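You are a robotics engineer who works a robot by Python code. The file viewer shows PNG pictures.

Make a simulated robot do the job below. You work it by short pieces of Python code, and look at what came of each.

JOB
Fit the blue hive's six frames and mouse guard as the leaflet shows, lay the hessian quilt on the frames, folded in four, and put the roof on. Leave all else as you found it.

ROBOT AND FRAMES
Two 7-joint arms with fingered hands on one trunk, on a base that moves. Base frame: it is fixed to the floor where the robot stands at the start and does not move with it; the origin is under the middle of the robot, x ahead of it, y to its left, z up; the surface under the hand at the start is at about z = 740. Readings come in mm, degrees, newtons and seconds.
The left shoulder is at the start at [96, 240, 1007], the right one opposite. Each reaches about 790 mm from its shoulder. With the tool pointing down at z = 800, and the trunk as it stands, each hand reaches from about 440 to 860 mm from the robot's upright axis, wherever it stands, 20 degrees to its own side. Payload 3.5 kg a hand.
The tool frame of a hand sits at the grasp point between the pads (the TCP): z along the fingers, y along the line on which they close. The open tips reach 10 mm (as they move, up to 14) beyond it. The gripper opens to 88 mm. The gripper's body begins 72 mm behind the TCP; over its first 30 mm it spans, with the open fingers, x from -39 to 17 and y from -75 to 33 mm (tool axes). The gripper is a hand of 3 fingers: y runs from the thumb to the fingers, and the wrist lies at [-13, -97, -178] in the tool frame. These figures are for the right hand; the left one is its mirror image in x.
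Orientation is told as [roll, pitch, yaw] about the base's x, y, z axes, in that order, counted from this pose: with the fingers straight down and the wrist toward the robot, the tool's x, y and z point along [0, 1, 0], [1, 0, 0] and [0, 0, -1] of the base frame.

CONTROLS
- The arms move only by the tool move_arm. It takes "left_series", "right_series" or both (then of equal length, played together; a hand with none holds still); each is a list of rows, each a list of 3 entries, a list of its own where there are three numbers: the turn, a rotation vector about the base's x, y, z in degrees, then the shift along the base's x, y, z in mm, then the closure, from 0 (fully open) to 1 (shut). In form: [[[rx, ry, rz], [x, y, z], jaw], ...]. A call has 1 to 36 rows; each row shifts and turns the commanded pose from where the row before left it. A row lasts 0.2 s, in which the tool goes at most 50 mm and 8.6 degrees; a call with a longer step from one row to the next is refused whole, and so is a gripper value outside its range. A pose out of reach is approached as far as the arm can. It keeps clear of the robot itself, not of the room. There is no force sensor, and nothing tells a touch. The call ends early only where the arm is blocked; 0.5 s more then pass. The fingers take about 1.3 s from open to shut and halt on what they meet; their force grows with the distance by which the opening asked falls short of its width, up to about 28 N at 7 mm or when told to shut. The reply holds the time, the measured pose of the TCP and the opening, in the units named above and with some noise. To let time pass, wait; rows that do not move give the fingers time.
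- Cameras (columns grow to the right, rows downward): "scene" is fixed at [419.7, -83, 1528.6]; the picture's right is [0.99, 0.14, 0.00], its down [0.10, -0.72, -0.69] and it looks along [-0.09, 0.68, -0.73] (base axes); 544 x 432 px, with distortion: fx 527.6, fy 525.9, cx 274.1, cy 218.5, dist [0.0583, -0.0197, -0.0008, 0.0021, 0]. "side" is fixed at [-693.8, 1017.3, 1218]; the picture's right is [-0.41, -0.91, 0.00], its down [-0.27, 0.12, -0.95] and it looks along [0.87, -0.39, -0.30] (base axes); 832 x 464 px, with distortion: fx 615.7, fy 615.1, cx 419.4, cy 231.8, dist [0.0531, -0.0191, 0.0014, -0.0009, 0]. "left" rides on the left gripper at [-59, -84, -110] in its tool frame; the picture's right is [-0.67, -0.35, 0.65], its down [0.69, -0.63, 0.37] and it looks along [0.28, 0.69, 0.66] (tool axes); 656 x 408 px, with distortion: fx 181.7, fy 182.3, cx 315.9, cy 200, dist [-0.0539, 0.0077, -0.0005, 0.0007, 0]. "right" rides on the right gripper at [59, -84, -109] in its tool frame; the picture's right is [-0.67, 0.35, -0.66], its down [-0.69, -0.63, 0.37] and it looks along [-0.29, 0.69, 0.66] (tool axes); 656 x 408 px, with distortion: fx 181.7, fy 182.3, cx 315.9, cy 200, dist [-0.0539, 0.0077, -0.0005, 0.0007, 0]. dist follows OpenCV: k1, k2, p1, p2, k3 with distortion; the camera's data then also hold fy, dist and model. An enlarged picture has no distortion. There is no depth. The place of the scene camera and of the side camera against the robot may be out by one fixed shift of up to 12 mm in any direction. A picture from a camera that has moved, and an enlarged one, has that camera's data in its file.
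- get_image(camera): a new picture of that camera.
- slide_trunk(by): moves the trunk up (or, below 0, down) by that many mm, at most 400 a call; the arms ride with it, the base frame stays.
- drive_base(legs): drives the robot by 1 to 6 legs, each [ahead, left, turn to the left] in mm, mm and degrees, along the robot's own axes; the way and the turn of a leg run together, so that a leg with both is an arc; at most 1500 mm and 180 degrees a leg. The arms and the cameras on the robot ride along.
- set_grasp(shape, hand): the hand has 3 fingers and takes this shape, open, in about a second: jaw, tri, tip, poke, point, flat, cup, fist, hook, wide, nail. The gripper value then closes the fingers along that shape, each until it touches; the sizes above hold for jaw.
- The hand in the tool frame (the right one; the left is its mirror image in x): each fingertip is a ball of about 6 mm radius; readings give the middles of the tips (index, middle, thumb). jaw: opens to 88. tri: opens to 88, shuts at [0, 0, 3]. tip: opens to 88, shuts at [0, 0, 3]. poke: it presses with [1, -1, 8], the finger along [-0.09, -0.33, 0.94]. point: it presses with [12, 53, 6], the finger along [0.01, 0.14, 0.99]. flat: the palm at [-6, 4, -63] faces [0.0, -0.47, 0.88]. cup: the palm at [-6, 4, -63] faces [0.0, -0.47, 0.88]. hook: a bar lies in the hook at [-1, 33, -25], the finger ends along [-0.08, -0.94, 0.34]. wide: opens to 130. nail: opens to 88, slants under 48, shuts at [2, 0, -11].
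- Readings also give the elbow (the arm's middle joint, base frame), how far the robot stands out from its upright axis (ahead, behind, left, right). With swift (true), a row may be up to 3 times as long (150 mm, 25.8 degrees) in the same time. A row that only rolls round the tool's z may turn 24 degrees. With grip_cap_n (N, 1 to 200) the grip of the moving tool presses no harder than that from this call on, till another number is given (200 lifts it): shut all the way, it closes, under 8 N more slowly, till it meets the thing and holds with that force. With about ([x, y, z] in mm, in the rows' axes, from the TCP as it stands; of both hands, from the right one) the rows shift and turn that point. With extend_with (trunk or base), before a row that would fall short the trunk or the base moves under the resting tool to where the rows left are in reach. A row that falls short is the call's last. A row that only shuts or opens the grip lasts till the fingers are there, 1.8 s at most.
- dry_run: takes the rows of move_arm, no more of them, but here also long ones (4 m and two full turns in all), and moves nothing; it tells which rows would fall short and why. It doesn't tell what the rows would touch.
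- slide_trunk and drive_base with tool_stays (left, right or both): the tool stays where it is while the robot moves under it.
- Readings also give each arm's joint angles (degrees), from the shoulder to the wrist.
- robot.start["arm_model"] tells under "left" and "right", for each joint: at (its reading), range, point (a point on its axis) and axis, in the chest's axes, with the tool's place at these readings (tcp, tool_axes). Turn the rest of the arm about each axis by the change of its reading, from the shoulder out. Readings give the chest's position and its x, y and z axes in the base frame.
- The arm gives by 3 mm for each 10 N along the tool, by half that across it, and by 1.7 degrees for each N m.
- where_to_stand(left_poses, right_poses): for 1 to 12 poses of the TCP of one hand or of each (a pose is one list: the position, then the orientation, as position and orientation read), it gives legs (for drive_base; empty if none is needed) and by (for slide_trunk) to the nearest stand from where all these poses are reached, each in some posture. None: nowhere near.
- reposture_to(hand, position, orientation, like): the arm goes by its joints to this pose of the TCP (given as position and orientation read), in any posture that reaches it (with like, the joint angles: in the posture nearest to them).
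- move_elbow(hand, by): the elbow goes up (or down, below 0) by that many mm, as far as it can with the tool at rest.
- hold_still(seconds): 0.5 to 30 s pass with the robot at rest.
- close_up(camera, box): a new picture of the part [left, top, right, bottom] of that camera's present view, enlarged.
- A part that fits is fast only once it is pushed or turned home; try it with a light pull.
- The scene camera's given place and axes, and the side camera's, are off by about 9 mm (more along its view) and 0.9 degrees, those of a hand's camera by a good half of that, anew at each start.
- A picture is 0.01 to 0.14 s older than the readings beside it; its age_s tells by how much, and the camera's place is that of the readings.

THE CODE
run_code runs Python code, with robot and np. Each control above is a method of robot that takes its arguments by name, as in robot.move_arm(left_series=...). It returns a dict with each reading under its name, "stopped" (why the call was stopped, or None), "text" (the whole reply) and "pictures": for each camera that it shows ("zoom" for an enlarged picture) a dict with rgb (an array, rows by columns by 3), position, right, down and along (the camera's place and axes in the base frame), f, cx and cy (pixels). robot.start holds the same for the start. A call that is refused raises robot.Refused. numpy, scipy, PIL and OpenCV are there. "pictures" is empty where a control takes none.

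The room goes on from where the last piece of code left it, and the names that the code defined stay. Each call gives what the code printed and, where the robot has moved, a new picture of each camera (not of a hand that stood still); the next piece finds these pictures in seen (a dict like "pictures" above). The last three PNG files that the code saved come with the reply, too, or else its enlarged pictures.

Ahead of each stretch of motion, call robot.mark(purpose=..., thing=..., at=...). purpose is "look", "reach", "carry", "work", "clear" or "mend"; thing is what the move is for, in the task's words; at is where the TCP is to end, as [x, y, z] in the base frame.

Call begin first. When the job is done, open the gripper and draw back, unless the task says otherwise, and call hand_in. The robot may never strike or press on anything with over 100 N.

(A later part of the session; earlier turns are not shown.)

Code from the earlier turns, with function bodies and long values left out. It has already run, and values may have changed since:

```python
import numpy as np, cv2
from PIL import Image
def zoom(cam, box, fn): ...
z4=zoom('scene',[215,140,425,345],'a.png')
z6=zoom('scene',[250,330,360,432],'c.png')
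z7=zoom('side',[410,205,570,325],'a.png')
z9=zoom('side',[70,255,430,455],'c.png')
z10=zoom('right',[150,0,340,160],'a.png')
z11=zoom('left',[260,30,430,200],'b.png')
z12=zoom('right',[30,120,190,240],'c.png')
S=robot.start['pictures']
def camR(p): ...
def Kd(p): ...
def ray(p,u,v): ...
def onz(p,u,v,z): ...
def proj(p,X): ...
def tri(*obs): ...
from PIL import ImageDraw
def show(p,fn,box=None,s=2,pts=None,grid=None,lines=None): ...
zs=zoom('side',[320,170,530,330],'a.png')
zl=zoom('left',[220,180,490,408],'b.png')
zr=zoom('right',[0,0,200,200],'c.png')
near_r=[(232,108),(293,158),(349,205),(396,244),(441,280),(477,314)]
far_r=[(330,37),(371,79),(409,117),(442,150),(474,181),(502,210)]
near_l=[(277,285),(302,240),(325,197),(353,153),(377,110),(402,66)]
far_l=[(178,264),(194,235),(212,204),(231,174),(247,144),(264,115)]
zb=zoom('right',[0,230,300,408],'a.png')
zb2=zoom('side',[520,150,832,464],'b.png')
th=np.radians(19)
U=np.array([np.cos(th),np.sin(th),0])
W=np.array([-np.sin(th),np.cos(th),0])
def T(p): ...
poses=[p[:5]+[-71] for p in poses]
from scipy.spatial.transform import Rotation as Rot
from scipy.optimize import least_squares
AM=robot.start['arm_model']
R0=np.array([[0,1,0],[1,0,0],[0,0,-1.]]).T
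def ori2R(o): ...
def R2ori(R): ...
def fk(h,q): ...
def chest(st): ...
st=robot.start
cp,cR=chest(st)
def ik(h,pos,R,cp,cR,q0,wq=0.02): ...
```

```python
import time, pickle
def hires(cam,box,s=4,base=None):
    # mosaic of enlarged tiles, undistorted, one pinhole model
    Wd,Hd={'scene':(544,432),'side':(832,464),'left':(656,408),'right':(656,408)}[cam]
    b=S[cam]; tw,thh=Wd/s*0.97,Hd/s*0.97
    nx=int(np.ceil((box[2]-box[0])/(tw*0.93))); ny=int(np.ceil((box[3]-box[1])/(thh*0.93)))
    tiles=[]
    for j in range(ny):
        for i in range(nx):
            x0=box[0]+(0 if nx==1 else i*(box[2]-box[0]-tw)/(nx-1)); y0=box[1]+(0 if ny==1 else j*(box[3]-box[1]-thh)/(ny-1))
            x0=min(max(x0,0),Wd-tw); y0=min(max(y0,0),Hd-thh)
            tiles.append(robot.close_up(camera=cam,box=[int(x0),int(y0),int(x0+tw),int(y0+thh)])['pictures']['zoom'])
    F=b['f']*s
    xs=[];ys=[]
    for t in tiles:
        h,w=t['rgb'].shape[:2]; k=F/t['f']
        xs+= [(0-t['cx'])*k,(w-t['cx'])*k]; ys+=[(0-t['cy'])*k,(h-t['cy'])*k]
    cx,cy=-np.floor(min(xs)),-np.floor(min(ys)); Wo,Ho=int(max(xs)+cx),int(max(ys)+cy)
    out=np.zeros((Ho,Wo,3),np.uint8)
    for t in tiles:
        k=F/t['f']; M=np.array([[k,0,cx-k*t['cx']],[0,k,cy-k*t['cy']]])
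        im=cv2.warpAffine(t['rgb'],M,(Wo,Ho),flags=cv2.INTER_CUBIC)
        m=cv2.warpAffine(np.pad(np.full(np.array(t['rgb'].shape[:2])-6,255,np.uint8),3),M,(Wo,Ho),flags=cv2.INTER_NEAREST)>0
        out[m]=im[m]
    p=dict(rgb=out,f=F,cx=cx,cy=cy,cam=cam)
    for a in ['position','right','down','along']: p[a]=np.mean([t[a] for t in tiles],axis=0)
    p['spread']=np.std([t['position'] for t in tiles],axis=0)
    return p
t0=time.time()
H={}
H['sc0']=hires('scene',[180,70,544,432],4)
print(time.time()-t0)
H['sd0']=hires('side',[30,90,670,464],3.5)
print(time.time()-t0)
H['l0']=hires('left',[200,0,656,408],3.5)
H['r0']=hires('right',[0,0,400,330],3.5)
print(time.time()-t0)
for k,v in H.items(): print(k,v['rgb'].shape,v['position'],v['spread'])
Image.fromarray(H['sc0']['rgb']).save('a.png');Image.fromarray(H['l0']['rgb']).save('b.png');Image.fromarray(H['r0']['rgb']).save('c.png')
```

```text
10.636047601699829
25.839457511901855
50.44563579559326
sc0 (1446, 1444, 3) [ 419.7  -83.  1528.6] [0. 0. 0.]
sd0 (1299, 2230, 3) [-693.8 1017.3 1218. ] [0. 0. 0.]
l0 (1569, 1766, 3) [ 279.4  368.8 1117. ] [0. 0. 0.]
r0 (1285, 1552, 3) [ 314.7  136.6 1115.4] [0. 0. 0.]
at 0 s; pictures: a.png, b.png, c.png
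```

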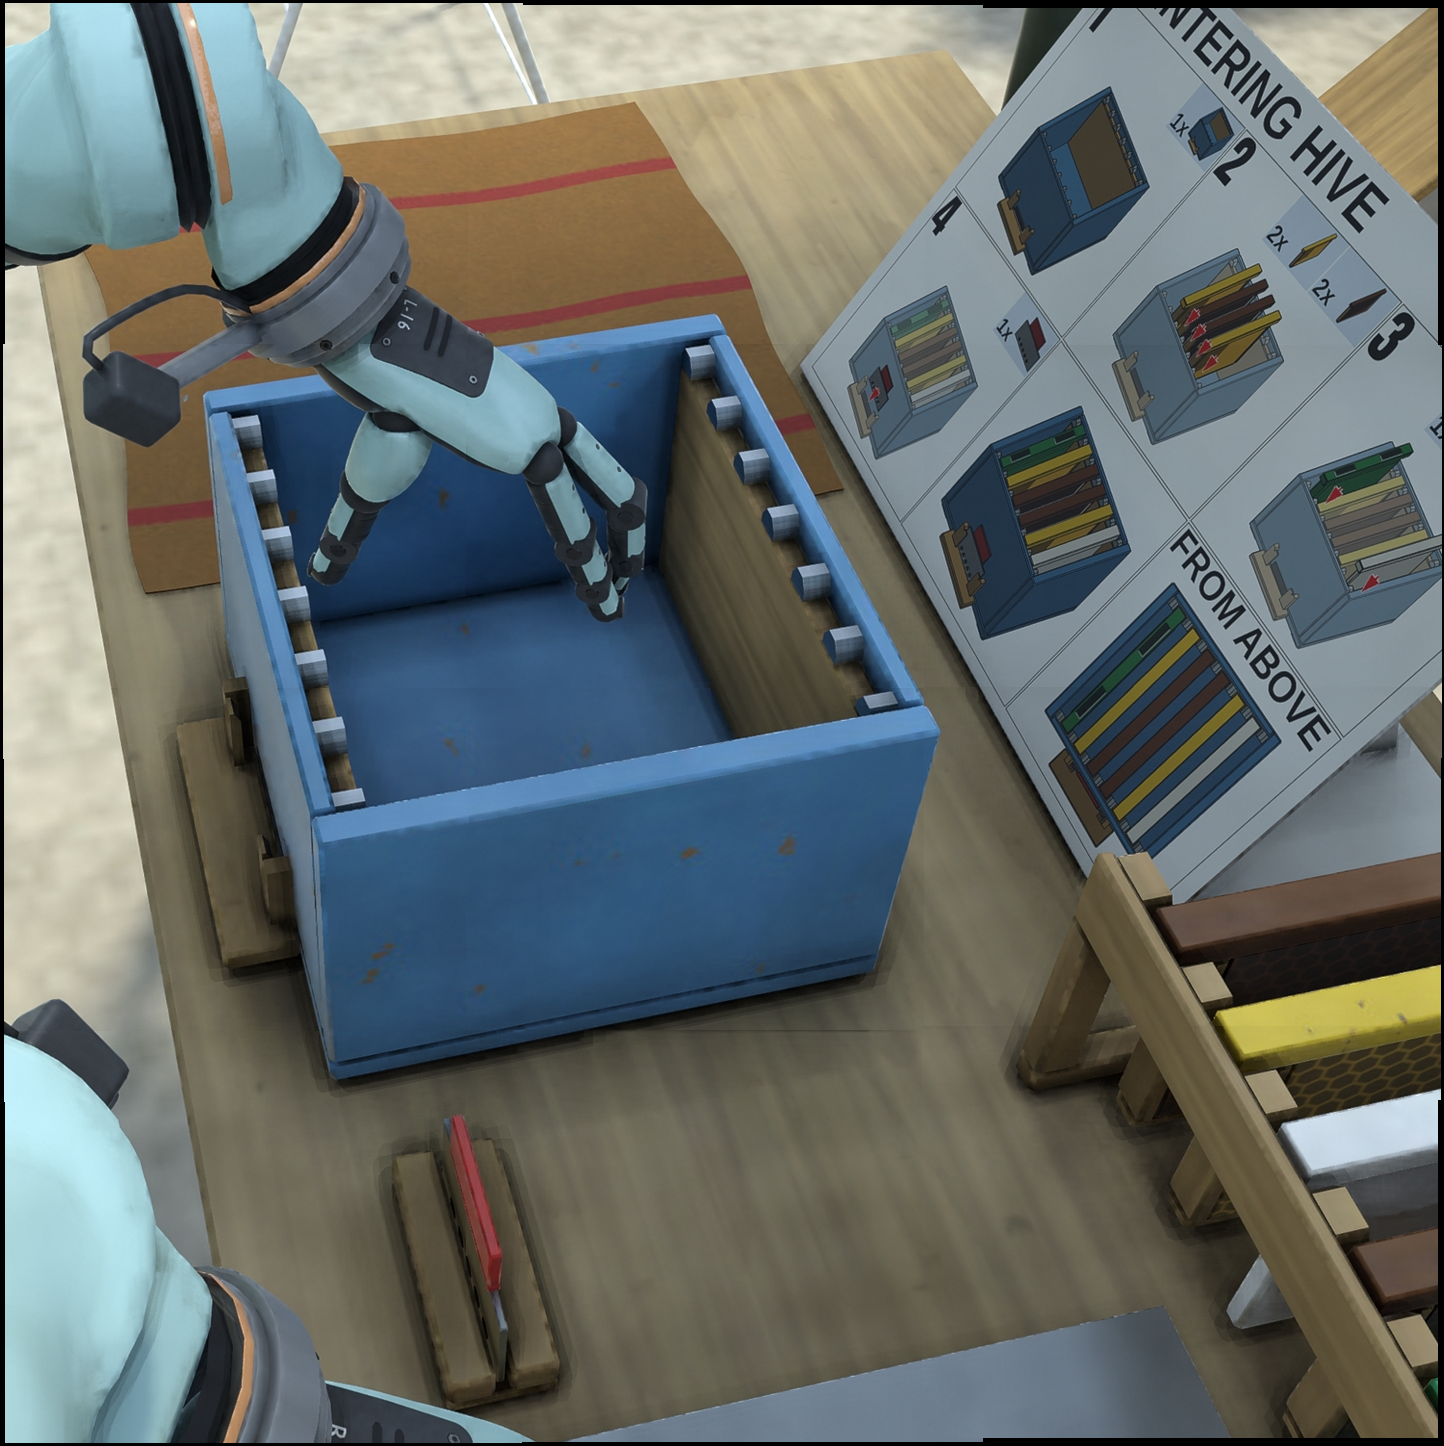

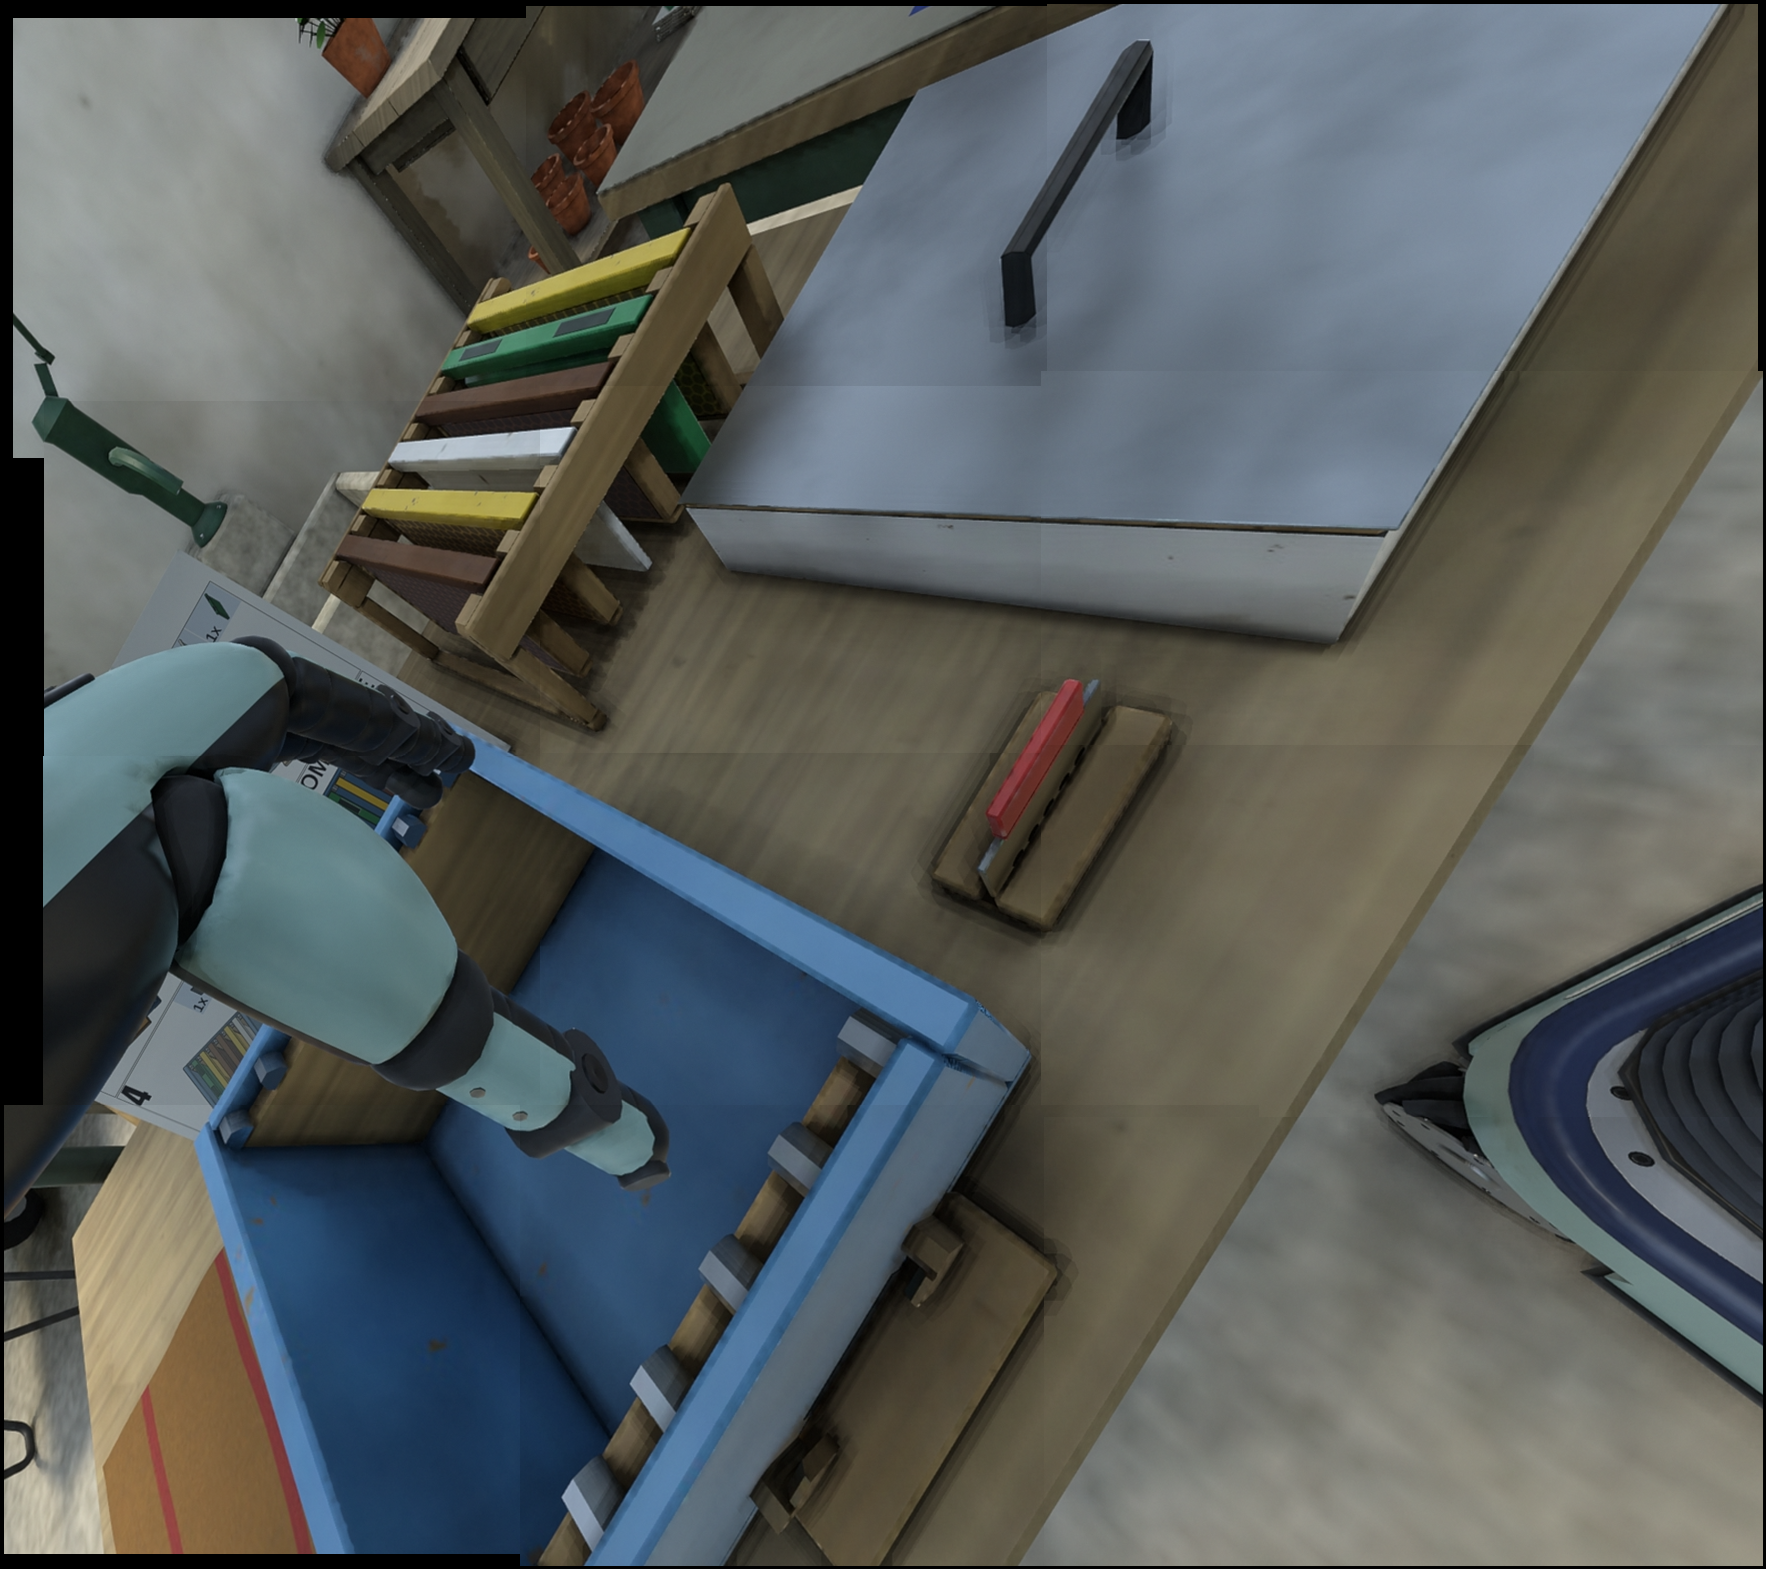

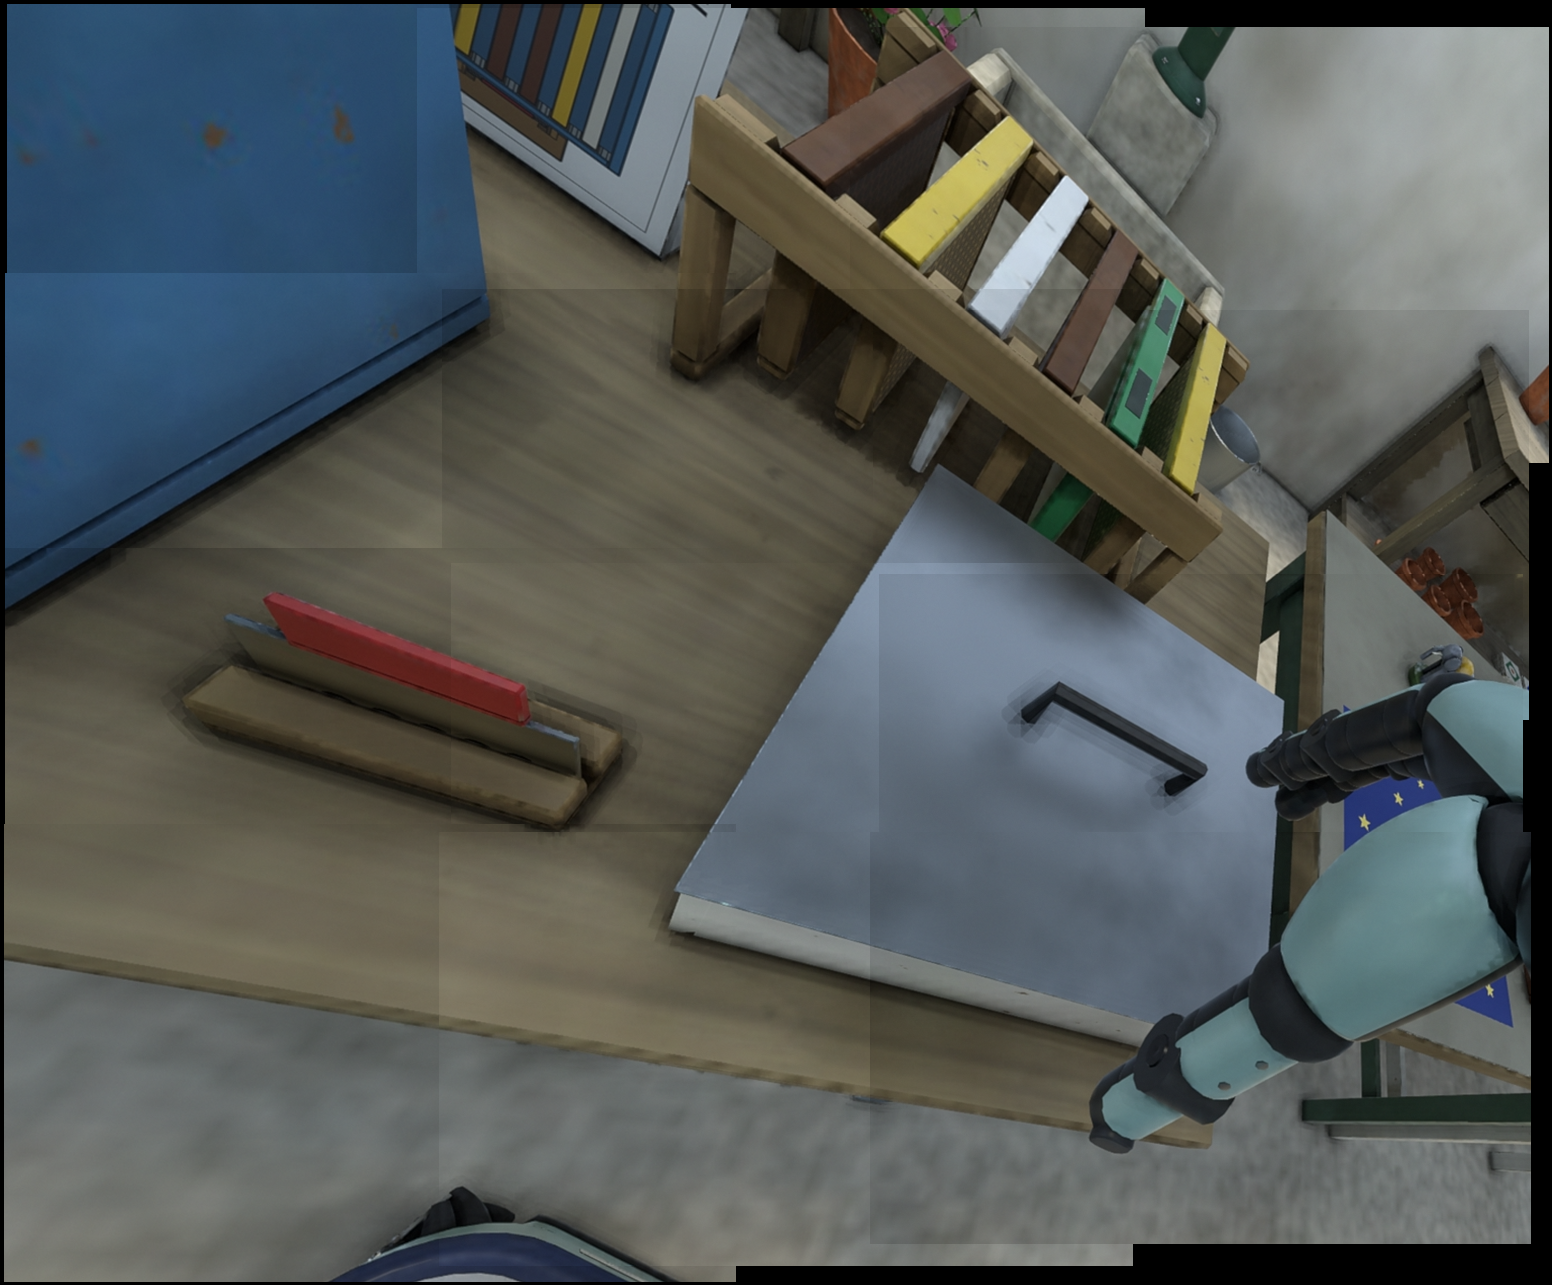

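```python
show(H['sd0'],'a.png',box=[900,150,2230,900],s=1.4)
show(H['sd0'],'b.png',box=[0,450,1500,1299],s=1)
```

```text
at 0 s; pictures: a.png, b.png
```

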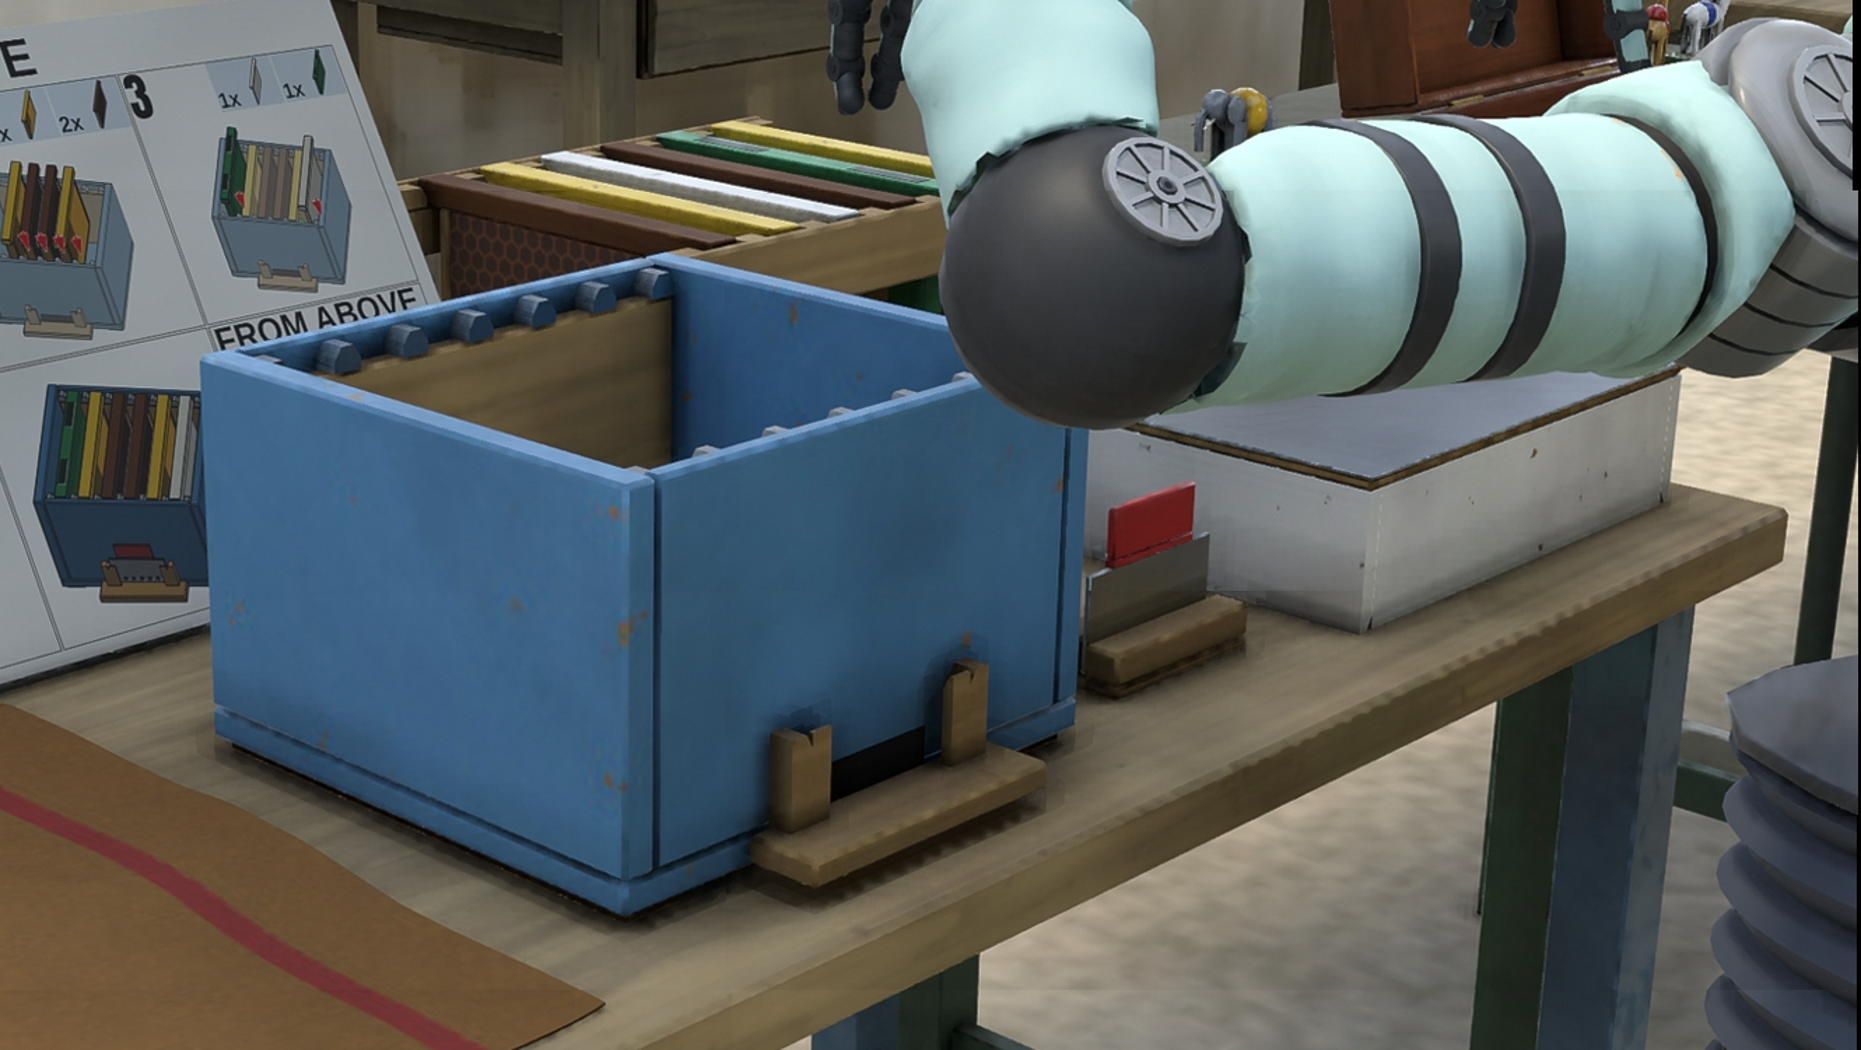

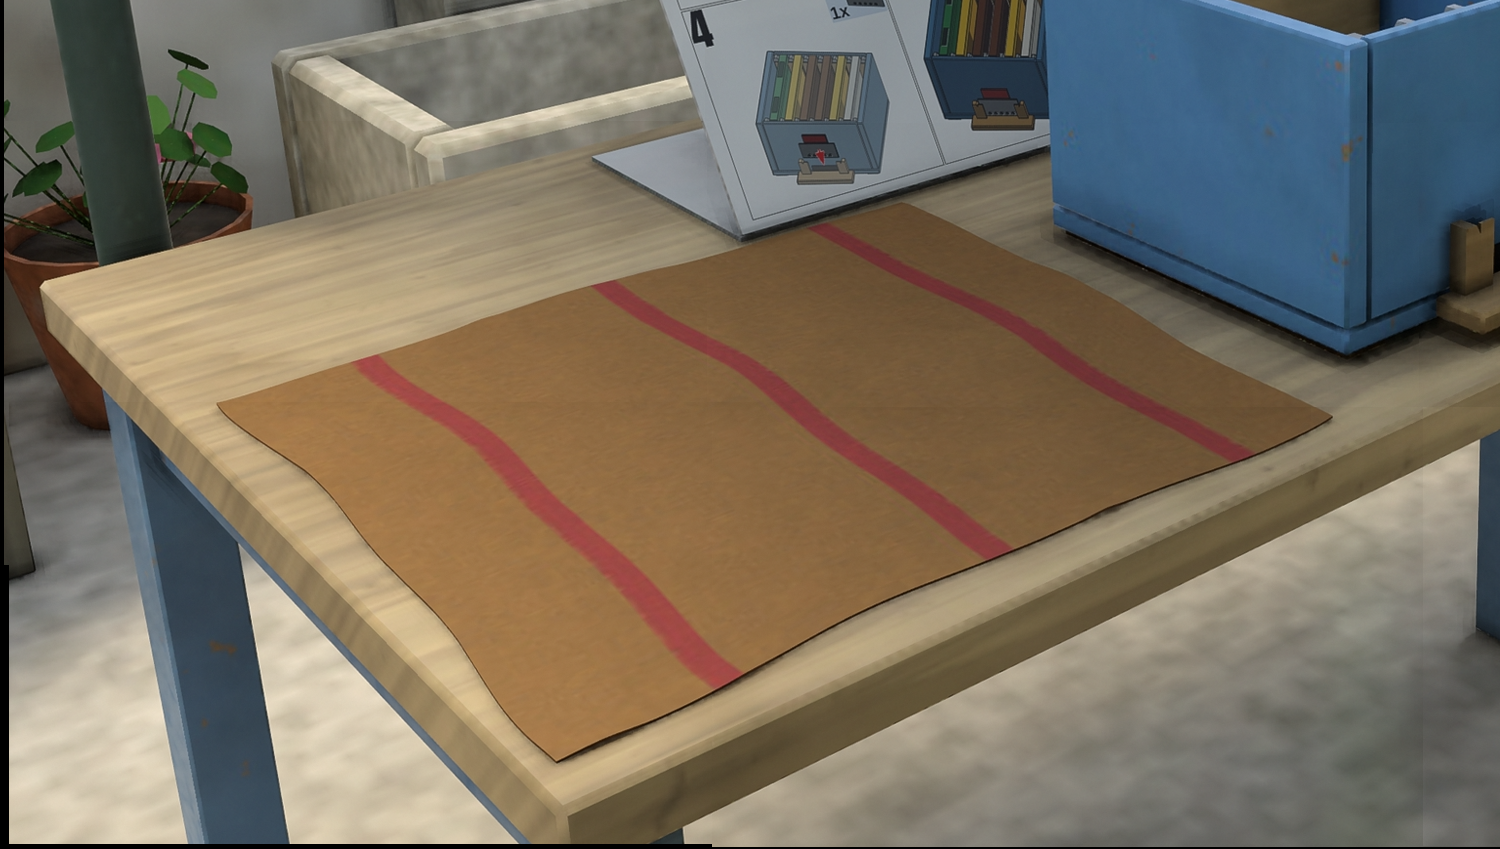

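```python
sa=lambda x,y:(900+(x+.5)/1.4-.5,150+(y+.5)/1.4-.5); sb=lambda x,y:(x,450+y)
OBS={
'rA':dict(sc0=(688,853),r0=(214,135)),'rB':dict(sc0=(787,846),r0=(342,125)),'rC':dict(sc0=(479,989),r0=(31,447)),
'rD':dict(sc0=(759,970),r0=(394,331)),'rE':dict(sc0=(579,862),r0=(27,157)),'rF':dict(sc0=(444,497),l0=(437,1346)),
'rG':dict(sc0=(465,629),l0=(543,1269)),'rH':dict(sc0=(451,745),l0=(645,1198)),'rI':dict(sc0=(532,349),l0=(249,1297)),'rJ':dict(sc0=(595,367),l0=(257,1221)),
'roofBL':dict(sc0=(1163,1306),l0=(686,505),r0=(939,465)),'roofFL':dict(l0=(1396,528),r0=(676,890),sd0=sa(1371,478)),'roofBR':dict(l0=(917,91),r0=(1283,702)),
'knot':dict(sc0=(1017,1222),r0=(771,471),l0=(678,660)),
'gredL':dict(sc0=(457,1118),l0=(993,815),r0=(270,597),sd0=sa(1111,508)),'gredR':dict(sc0=(495,1248),l0=(1072,682),r0=(522,686),sd0=sa(1192,482)),
'gplL':dict(sc0=(447,1121),l0=(982,870),r0=(228,617),sd0=sa(1089,577)),'gplR':dict(sc0=(505,1329),l0=(1097,681),r0=(577,739),sd0=sa(1208,533)),
'qFR':dict(sc0=(146,592),sd0=sb(1332,416)),'qBR':dict(sc0=(843,490),sd0=sb(904,203)),'qBL':dict(sc0=(635,102),sd0=sb(217,403)),
'tBL':dict(sc0=(946,51),sd0=sb(43,283),l0=(73,1240)),
'wbot':dict(sc0=(1232,1320),l0=(648,568),r0=(918,470)),
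'y1a':dict(sc0=(1220,1012),r0=(884,235),l0=(525,514)),'y1b':dict(sc0=(1246,1052),r0=(917,262),l0=(537,494)),
'rackc':dict(sc0=(1100,853),r0=(698,97),l0=(470,630)),
'lbR':dict(sc0=(222,961),l0=(1054,1273),sd0=sa(1045,761)),'lbL':dict(sc0=(177,726),sd0=sa(817,866)),
}
for i,(a,b) in enumerate(zip([(713,403),(740,457),(768,513),(798,572),(829,634),(862,700)],[(345,343),(412,327),(479,313),(541,298),(602,284),(660,270)])): OBS['bs%d'%(i+1)]=dict(sc0=a,sd0=sa(*b))
for i,(a,b) in enumerate(zip([(289,532),(306,593),(324,657),(342,724),(362,795)],[(564,1492),(632,1375),(701,1258),(770,1143),(839,1033)])): OBS['fs%d'%(i+2)]=dict(sc0=a,l0=b)
def tips(st,h): return np.array(st[h+'_position'])+np.array(st[h+'_fingertips'])@ori2R(st[h+'_orientation']).T
tl,tr=tips(st,'left'),tips(st,'right')
KN=[('sc0',(322,572),tl[2]),('sc0',(605,607),tl[0]),('l0',(645,1165),tl[2]),('l0',(457,752),tl[0]),('l0',(425,790),tl[1]),('sd0',sa(848,97),tl[1]),('sd0',sa(882,93),tl[0]),
('r0',(1112,1130),tr[2]),('r0',(1266,767),tr[0]),('r0',(1295,803),tr[1]),('sd0',sa(1481,31),tr[0]),('sd0',sa(1502,33),tr[1])]
CAMS=['scene','side','left','right']
CORR={c:np.zeros(6) for c in CAMS}
def cor(p,c=None,cam=None):
    c=CORR[cam or p['cam']] if c is None else c
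    R=camR(p); u,s,vt=np.linalg.svd(R); R=u@vt
    q=dict(p); q['position']=np.array(p['position'])+R.T@c[:3]
    R2=Rot.from_rotvec(np.radians(c[3:])).as_matrix()@R
    q['right'],q['down'],q['along']=R2; return q
def pin(p,X):
    c=(np.atleast_2d(X)-p['position'])@camR(p).T
    return np.c_[p['f']*c[:,0]/c[:,2]+p['cx'],p['f']*c[:,1]/c[:,2]+p['cy']],c[:,2]
def BA(levels=(),verbose=True,sig_tip=1.5):
    names=list(OBS); X0=np.array([tri(*[(cor(H[k]),*uv) for k,uv in OBS[n].items()])[0] for n in names])
    views=sorted({k for n in names for k in OBS[n]}|{k for k,_,_ in KN})
    hv=[k for k in views if H[k]['cam'] in('left','right')]
    idx={k:[(i,OBS[n][k]) for i,n in enumerate(names) if k in OBS[n]] for k in views}
    def f(x,det=False):
        C={c:x[6*i:6*i+6] for i,c in enumerate(CAMS)}; D={k:x[24+6*i:30+6*i] for i,k in enumerate(hv)}
        X=x[24+6*len(hv):].reshape(-1,3); r=[]; out={}
        P={k:cor(H[k],C[H[k]['cam']]+D.get(k,0)) for k in views}
        for k in views:
            if not idx[k]: continue
            ii=[a for a,_ in idx[k]]; uv=np.array([b for _,b in idx[k]],float)
            q,d=pin(P[k],X[ii]); e=(q-uv); sg=np.hypot(1.3,0.3*P[k]['f']/d)
            r.append((e/sg[:,None]).ravel())
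            if det:
                for a,b in zip(ii,e): out.setdefault(names[a],{})[k]=np.round(b,0).tolist()
        for j,(k,uv,Xk) in enumerate(KN):
            q,d=pin(P[k],Xk); e=(q[0]-uv)*d[0]/P[k]['f']; r.append(e/sig_tip)
            if det: out['kn%d'%j]={k:np.round(e,1).tolist()}
        for c in CAMS: r.append(C[c]/(np.array([8,8,10,.6,.6,.6]) if c in('scene','side') else np.array([3,3,4,.35,.35,.35])))
        for k in hv: r.append(D[k]/np.array([.3,.3,.3,.07,.07,.07]))
        for grp,sg in levels:
            z=X[[names.index(n) for n in grp],2]; r.append((z-z.mean())/sg)
        if det: return out
        return np.concatenate(r)
    x0=np.r_[np.concatenate([CORR[c] for c in CAMS]),np.zeros(6*len(hv)),X0.ravel()]
    s=least_squares(f,x0,loss='soft_l1',f_scale=1.5,x_scale='jac')
    for i,c in enumerate(CAMS): CORR[c]=s.x[6*i:6*i+6]
    X=dict(zip(names,s.x[24+6*len(hv):].reshape(-1,3)))
    cov=np.linalg.pinv(s.jac.T@s.jac); sd=np.sqrt(np.diag(cov))
    for i,c in enumerate(CAMS): print(c,np.round(CORR[c],2).tolist(),'+-',np.round(sd[6*i:6*i+6],2).tolist())
    if verbose:
        o=f(s.x,True)
        for n in o: print(n,X.get(n,''),T(X[n]) if n in X else '',o[n])
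    print('cost',s.cost,len(s.fun)-len(s.x))
    return X
LV=[(['bs%d'%i for i in range(1,7)]+['fs%d'%i for i in range(2,7)],0.7),(['qFR','qBR','qBL','knot','tBL'],1.5),(['roofBL','roofFL','roofBR'],0.5)]
X=BA(LV)
```

```text
scene [1.87, -0.37, -16.32, -0.56, 1.3, -0.52] +- [3.11, 1.94, 2.91, 0.14, 0.23, 0.17]
side [-9.39, -2.53, 0.7, -0.27, 0.04, 0.13] +- [4.44, 4.87, 5.32, 0.21, 0.2, 0.12]
left [-5.16, -2.1, 8.3, -0.14, 0.53, -0.06] +- [0.96, 0.97, 1.0, 0.19, 0.18, 0.15]
right [-1.22, -5.54, -9.05, -0.07, 0.28, 0.37] +- [1.1, 1.22, 1.45, 0.21, 0.23, 0.17]
rF [329.9 647.8 836.3] [522.8 505.1 836.3] {'l0': [-1.0, 0.0], 'sc0': [-0.0, 1.0]}
rG [343.2 627.2 766.8] [528.7 481.3 766.8] {'l0': [-0.0, -0.0], 'sc0': [-0.0, 0.0]}
rH [345.2 555.3 762.2] [507.2 412.7 762.2] {'l0': [1.0, 0.0], 'sc0': [0.0, -0.0]}
rI [368.4 671.2 913.7] [566.9 514.7 913.7] {'l0': [-0.0, 0.0], 'sc0': [0.0, 1.0]}
rJ [397.9 674.  903.8] [595.6 507.7 903.8] {'l0': [-0.0, 0.0], 'sc0': [0.0, 0.0]}
roofBL [633.7 281.8 817.9] [691.   60.2 817.9] {'l0': [-6.0, -2.0], 'r0': [-2.0, 0.0], 'sc0': [-0.0, 1.0]}
roofFL [374.8 183.7 818. ] [414.2  51.7 818. ] {'l0': [0.0, 1.0], 'r0': [1.0, -1.0], 'sd0': [1.0, -0.0]}
roofBR [741.5   2.5 817.9] [ 701.9 -239.   817.9] {'l0': [1.0, 0.0], 'r0': [1.0, -2.0]}
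knot [601.2 349.7 744.4] [682.3 134.9 744.4] {'l0': [1.0, 1.0], 'r0': [2.0, 0.0], 'sc0': [-0.0, -1.0]}
gredL [375.9 322.  820.8] [460.2 182.1 820.8] {'l0': [-0.0, 1.0], 'r0': [0.0, -1.0], 'sc0': [0.0, 0.0], 'sd0': [1.0, -0.0]}
gredR [396.7 268.2 821.6] [462.4 124.4 821.6] {'l0': [-0.0, -0.0], 'r0': [-3.0, 1.0], 'sc0': [1.0, 6.0], 'sd0': [-2.0, -2.0]}
gplL [370.3 336.2 792.9] [459.6 197.3 792.9] {'l0': [-0.0, 0.0], 'r0': [0.0, 0.0], 'sc0': [0.0, 0.0], 'sd0': [-0.0, -1.0]}
gplR [401.9 253.4 793. ] [462.5 108.8 793. ] {'l0': [-1.0, -0.0], 'r0': [-1.0, 1.0], 'sc0': [-1.0, 1.0], 'sd0': [-1.0, -1.0]}
tBL [ 606.5 1238.7  742.8] [976.8 973.7 742.8] {'l0': [0.0, -1.0], 'sc0': [-1.0, -1.0], 'sd0': [0.0, -0.0]}
wbot [677.8 312.3 757. ] [742.6  74.6 757. ] {'l0': [3.0, -1.0], 'r0': [-4.0, 0.0], 'sc0': [2.0, -1.0]}
y1a [642.4 355.7 895.4] [723.2 127.2 895.4] {'l0': [-2.0, 1.0], 'r0': [2.0, -1.0], 'sc0': [-1.0, 2.0]}
y1b [650.1 341.7 893.6] [725.9 111.4 893.6] {'l0': [-2.0, 0.0], 'r0': [1.0, -0.0], 'sc0': [-1.0, 1.0]}
rackc [608.2 424.9 892.4] [713.3 203.8 892.4] {'l0': [-1.0, -0.0], 'r0': [0.0, 0.0], 'sc0': [-0.0, -0.0]}
lbR [261.4 421.9 760.6] [384.5 313.8 760.6] {'l0': [1.0, -0.0], 'sc0': [4.0, -3.0], 'sd0': [2.0, 1.0]}
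fs2 [276.1 541.6 910.1] [437.4 422.2 910.1] {'l0': [0.0, -1.0], 'sc0': [-1.0, -1.0]}
fs3 [289.8 506.7 910.1] [439.  384.7 910.1] {'l0': [1.0, -0.0], 'sc0': [0.0, -1.0]}
fs4 [303.3 471.8 910.2] [440.4 347.3 910.2] {'l0': [1.0, -0.0], 'sc0': [0.0, -1.0]}
fs5 [316.4 437.4 910.2] [441.6 310.5 910.2] {'l0': [1.0, 0.0], 'sc0': [1.0, -1.0]}
fs6 [328.8 404.1 909.7] [442.5 275.1 909.7] {'l0': [0.0, -1.0], 'sc0': [-1.0, -2.0]}
rA [455.4 425.1 866.1] [568.9 253.7 866.1] {'r0': [0.0, 0.0], 'sc0': [-0.0, -0.0]}
rB [494.9 440.2 857.7] [611.2 255.1 857.7] {'r0': [0.0, 0.0], 'sc0': [-0.0, -0.0]}
rC [376.4 394.6 799.6] [484.4 250.6 799.6] {'r0': [-0.0, -0.0], 'sc0': [0.0, 1.0]}
rD [492.6 437.3 774.6] [608.1 253.1 774.6] {'r0': [0.0, 1.0], 'sc0': [-0.0, -1.0]}
rE [413.2 410.7 871.5] [524.4 253.8 871.5] {'r0': [-0.0, -0.0], 'sc0': [0.0, 1.0]}
qFR [170.8 653.2 744.6] [374.1 562.  744.6] {'sc0': [-0.0, 0.0], 'sd0': [-0.0, -0.0]}
qBR [533.9 777.9 744. ] [758.1 561.7 744. ] {'sc0': [-0.0, 0.0], 'sd0': [-0.0, -0.0]}
qBL [ 397.6 1142.7  746.2] [747.9 951.  746.2] {'sc0': [-0.0, 1.0], 'sd0': [-0.0, -0.0]}
lbL [211.  551.2 760.5] [378.9 452.5 760.5] {'sc0': [-0.0, 0.0], 'sd0': [-1.0, -0.0]}
bs1 [453.  646.7 910.5] [638.9 464.  910.5] {'sc0': [-0.0, 0.0], 'sd0': [-0.0, 0.0]}
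bs2 [466.2 612.3 910.3] [640.2 427.2 910.3] {'sc0': [0.0, -0.0], 'sd0': [0.0, 1.0]}
bs3 [479.  577.7 910.3] [641.  390.2 910.3] {'sc0': [-0.0, 0.0], 'sd0': [-0.0, 0.0]}
bs4 [492.2 543.5 910.4] [642.3 353.7 910.4] {'sc0': [0.0, -0.0], 'sd0': [0.0, 1.0]}
bs5 [504.9 509.3 910.5] [643.2 317.2 910.5] {'sc0': [0.0, -0.0], 'sd0': [0.0, 1.0]}
bs6 [517.7 475.1 910.5] [644.2 280.7 910.5] {'sc0': [0.0, -0.0], 'sd0': [0.0, 1.0]}
kn0   {'sc0': [-0.2, -2.0]}
kn1   {'sc0': [-2.3, -0.0]}
kn2   {'l0': [-3.0, -3.4]}
kn3   {'l0': [-0.2, 0.5]}
kn4   {'l0': [-0.6, 0.6]}
kn5   {'sd0': [0.5, 0.1]}
kn6   {'sd0': [-0.4, -0.1]}
kn7   {'r0': [1.2, -2.2]}
kn8   {'r0': [0.3, 1.3]}
kn9   {'r0': [-0.7, 0.0]}
kn10   {'sd0': [0.0, 0.7]}
kn11   {'sd0': [0.8, 0.1]}
cost 64.59380538048374 116
at 0 s; pictures: none, as the robot has not moved
```

```python
def setframe(deg):
    global th,U,W
    th=np.radians(deg); U=np.array([np.cos(th),np.sin(th),0]); W=np.array([-np.sin(th),np.cos(th),0])
setframe(20.66)
Z=np.array([0,0,1.])
def B(u,w,z): return u*U+w*W+z*Z
def ortho(p,O,ex,ey,xr,yr,s=4,grid=10,marks=None,corr=True):
    # picture resampled on a plane; x to the right, y upward
    q=cor(p) if corr else p
    xs=np.arange(xr[0],xr[1],np.sign(xr[1]-xr[0])/s); ys=np.arange(yr[1],yr[0],-np.sign(yr[1]-yr[0])/s)
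    P=O+xs[None,:,None]*ex+ys[:,None,None]*ey
    if 'dist' in q: uv=proj(q,P.reshape(-1,3))
    else: uv,_=pin(q,P.reshape(-1,3))
    uv=uv.reshape(len(ys),len(xs),2).astype(np.float32)
    im=Image.fromarray(cv2.remap(p['rgb'],uv[...,0],uv[...,1],cv2.INTER_CUBIC)); d=ImageDraw.Draw(im)
    fx=lambda x:abs(x-xr[0])*s; fy=lambda y:abs(yr[1]-y)*s
    if grid:
        gx=np.arange(np.ceil(min(xr)/grid)*grid,max(xr),grid); gy=np.arange(np.ceil(min(yr)/grid)*grid,max(yr),grid)
        for x in gx:
            if (x/grid)%2==0 or s*grid>35: d.text((fx(x)-8,1),'%d'%x,fill=(255,255,0))
            for y in gy: d.ellipse([fx(x)-1,fy(y)-1,fx(x)+1,fy(y)+1],fill=(255,255,0))
        for y in gy:
            if (y/grid)%2==0 or s*grid>35: d.text((1,fy(y)-5),'%d'%y,fill=(255,255,0))
    for m in (marks or []):
        d.line([(fx(a),fy(b)) for a,b in m],fill=(255,0,255),width=1)
    return im
def top(k,z,wr,ur,s=4,**kw):
    # seen from the robot: w to the left, u upward
    return ortho(H[k] if isinstance(k,str) else k,z*Z,W,U,(wr[1],wr[0]),ur,s,**kw)
def cat(ims,fn,vert=False):
    if vert:
        o=Image.new('RGB',(max(i.width for i in ims),sum(i.height+4 for i in ims))); y=0
        for i in ims: o.paste(i,(0,y)); y+=i.height+4
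    else:
        o=Image.new('RGB',(sum(i.width+4 for i in ims),max(i.height for i in ims))); x=0
        for i in ims: o.paste(i,(x,0)); x+=i.width+4
    o.save(fn)
for n in X: print(n,T(X[n]))
top('sc0',913.7,(220,520),(410,700),4).save('a.png')
top('l0',913.7,(220,520),(410,700),4).save('b.png')
cat([top('r0',895,(-140,220),(690,990),2.6),top('l0',895,(-140,220),(690,990),2.6)],'c.png')
```

```text
rA [576.  237.1 866.1]
rB [618.4 237.3 857.7]
rC [491.4 236.4 799.6]
rD [615.2 235.4 774.6]
rE [531.5 238.5 871.5]
rF [537.2 489.7 836.3]
rG [542.4 465.8 766.8]
rH [519.  397.8 762.2]
rI [581.5 498.1 913.7]
rJ [610.1 490.2 903.8]
roofBL [692.4  40.1 817.9]
roofFL [415.5  39.7 818. ]
roofBR [ 694.7 -259.3  817.9]
knot [685.9 115.1 744.4]
gredL [465.3 168.6 820.8]
gredR [465.8 110.9 821.6]
gplL [465.1 183.9 792.9]
gplR [465.4  95.3 793. ]
qFR [390.3 551.  744.6]
qBR [774.1 539.5 744. ]
qBL [775.2 928.9 746.2]
tBL [1004.6  945.   742.8]
wbot [744.4  53.1 757. ]
y1a [726.6 106.2 895.4]
y1b [728.8  90.4 893.6]
rackc [719.  183.  892.4]
lbR [393.4 302.5 760.6]
lbL [391.9 441.3 760.5]
bs1 [652.  445.3 910.5]
bs2 [652.3 408.5 910.3]
bs3 [652.  371.5 910.3]
bs4 [652.3 334.9 910.4]
bs5 [652.1 298.4 910.5]
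bs6 [652.  261.9 910.5]
fs2 [449.4 409.4 910.1]
fs3 [449.9 371.9 910.1]
fs4 [450.3 334.4 910.2]
fs5 [450.4 297.6 910.2]
fs6 [450.3 262.1 909.7]
at 0 s; pictures: a.png, b.png, c.png
```

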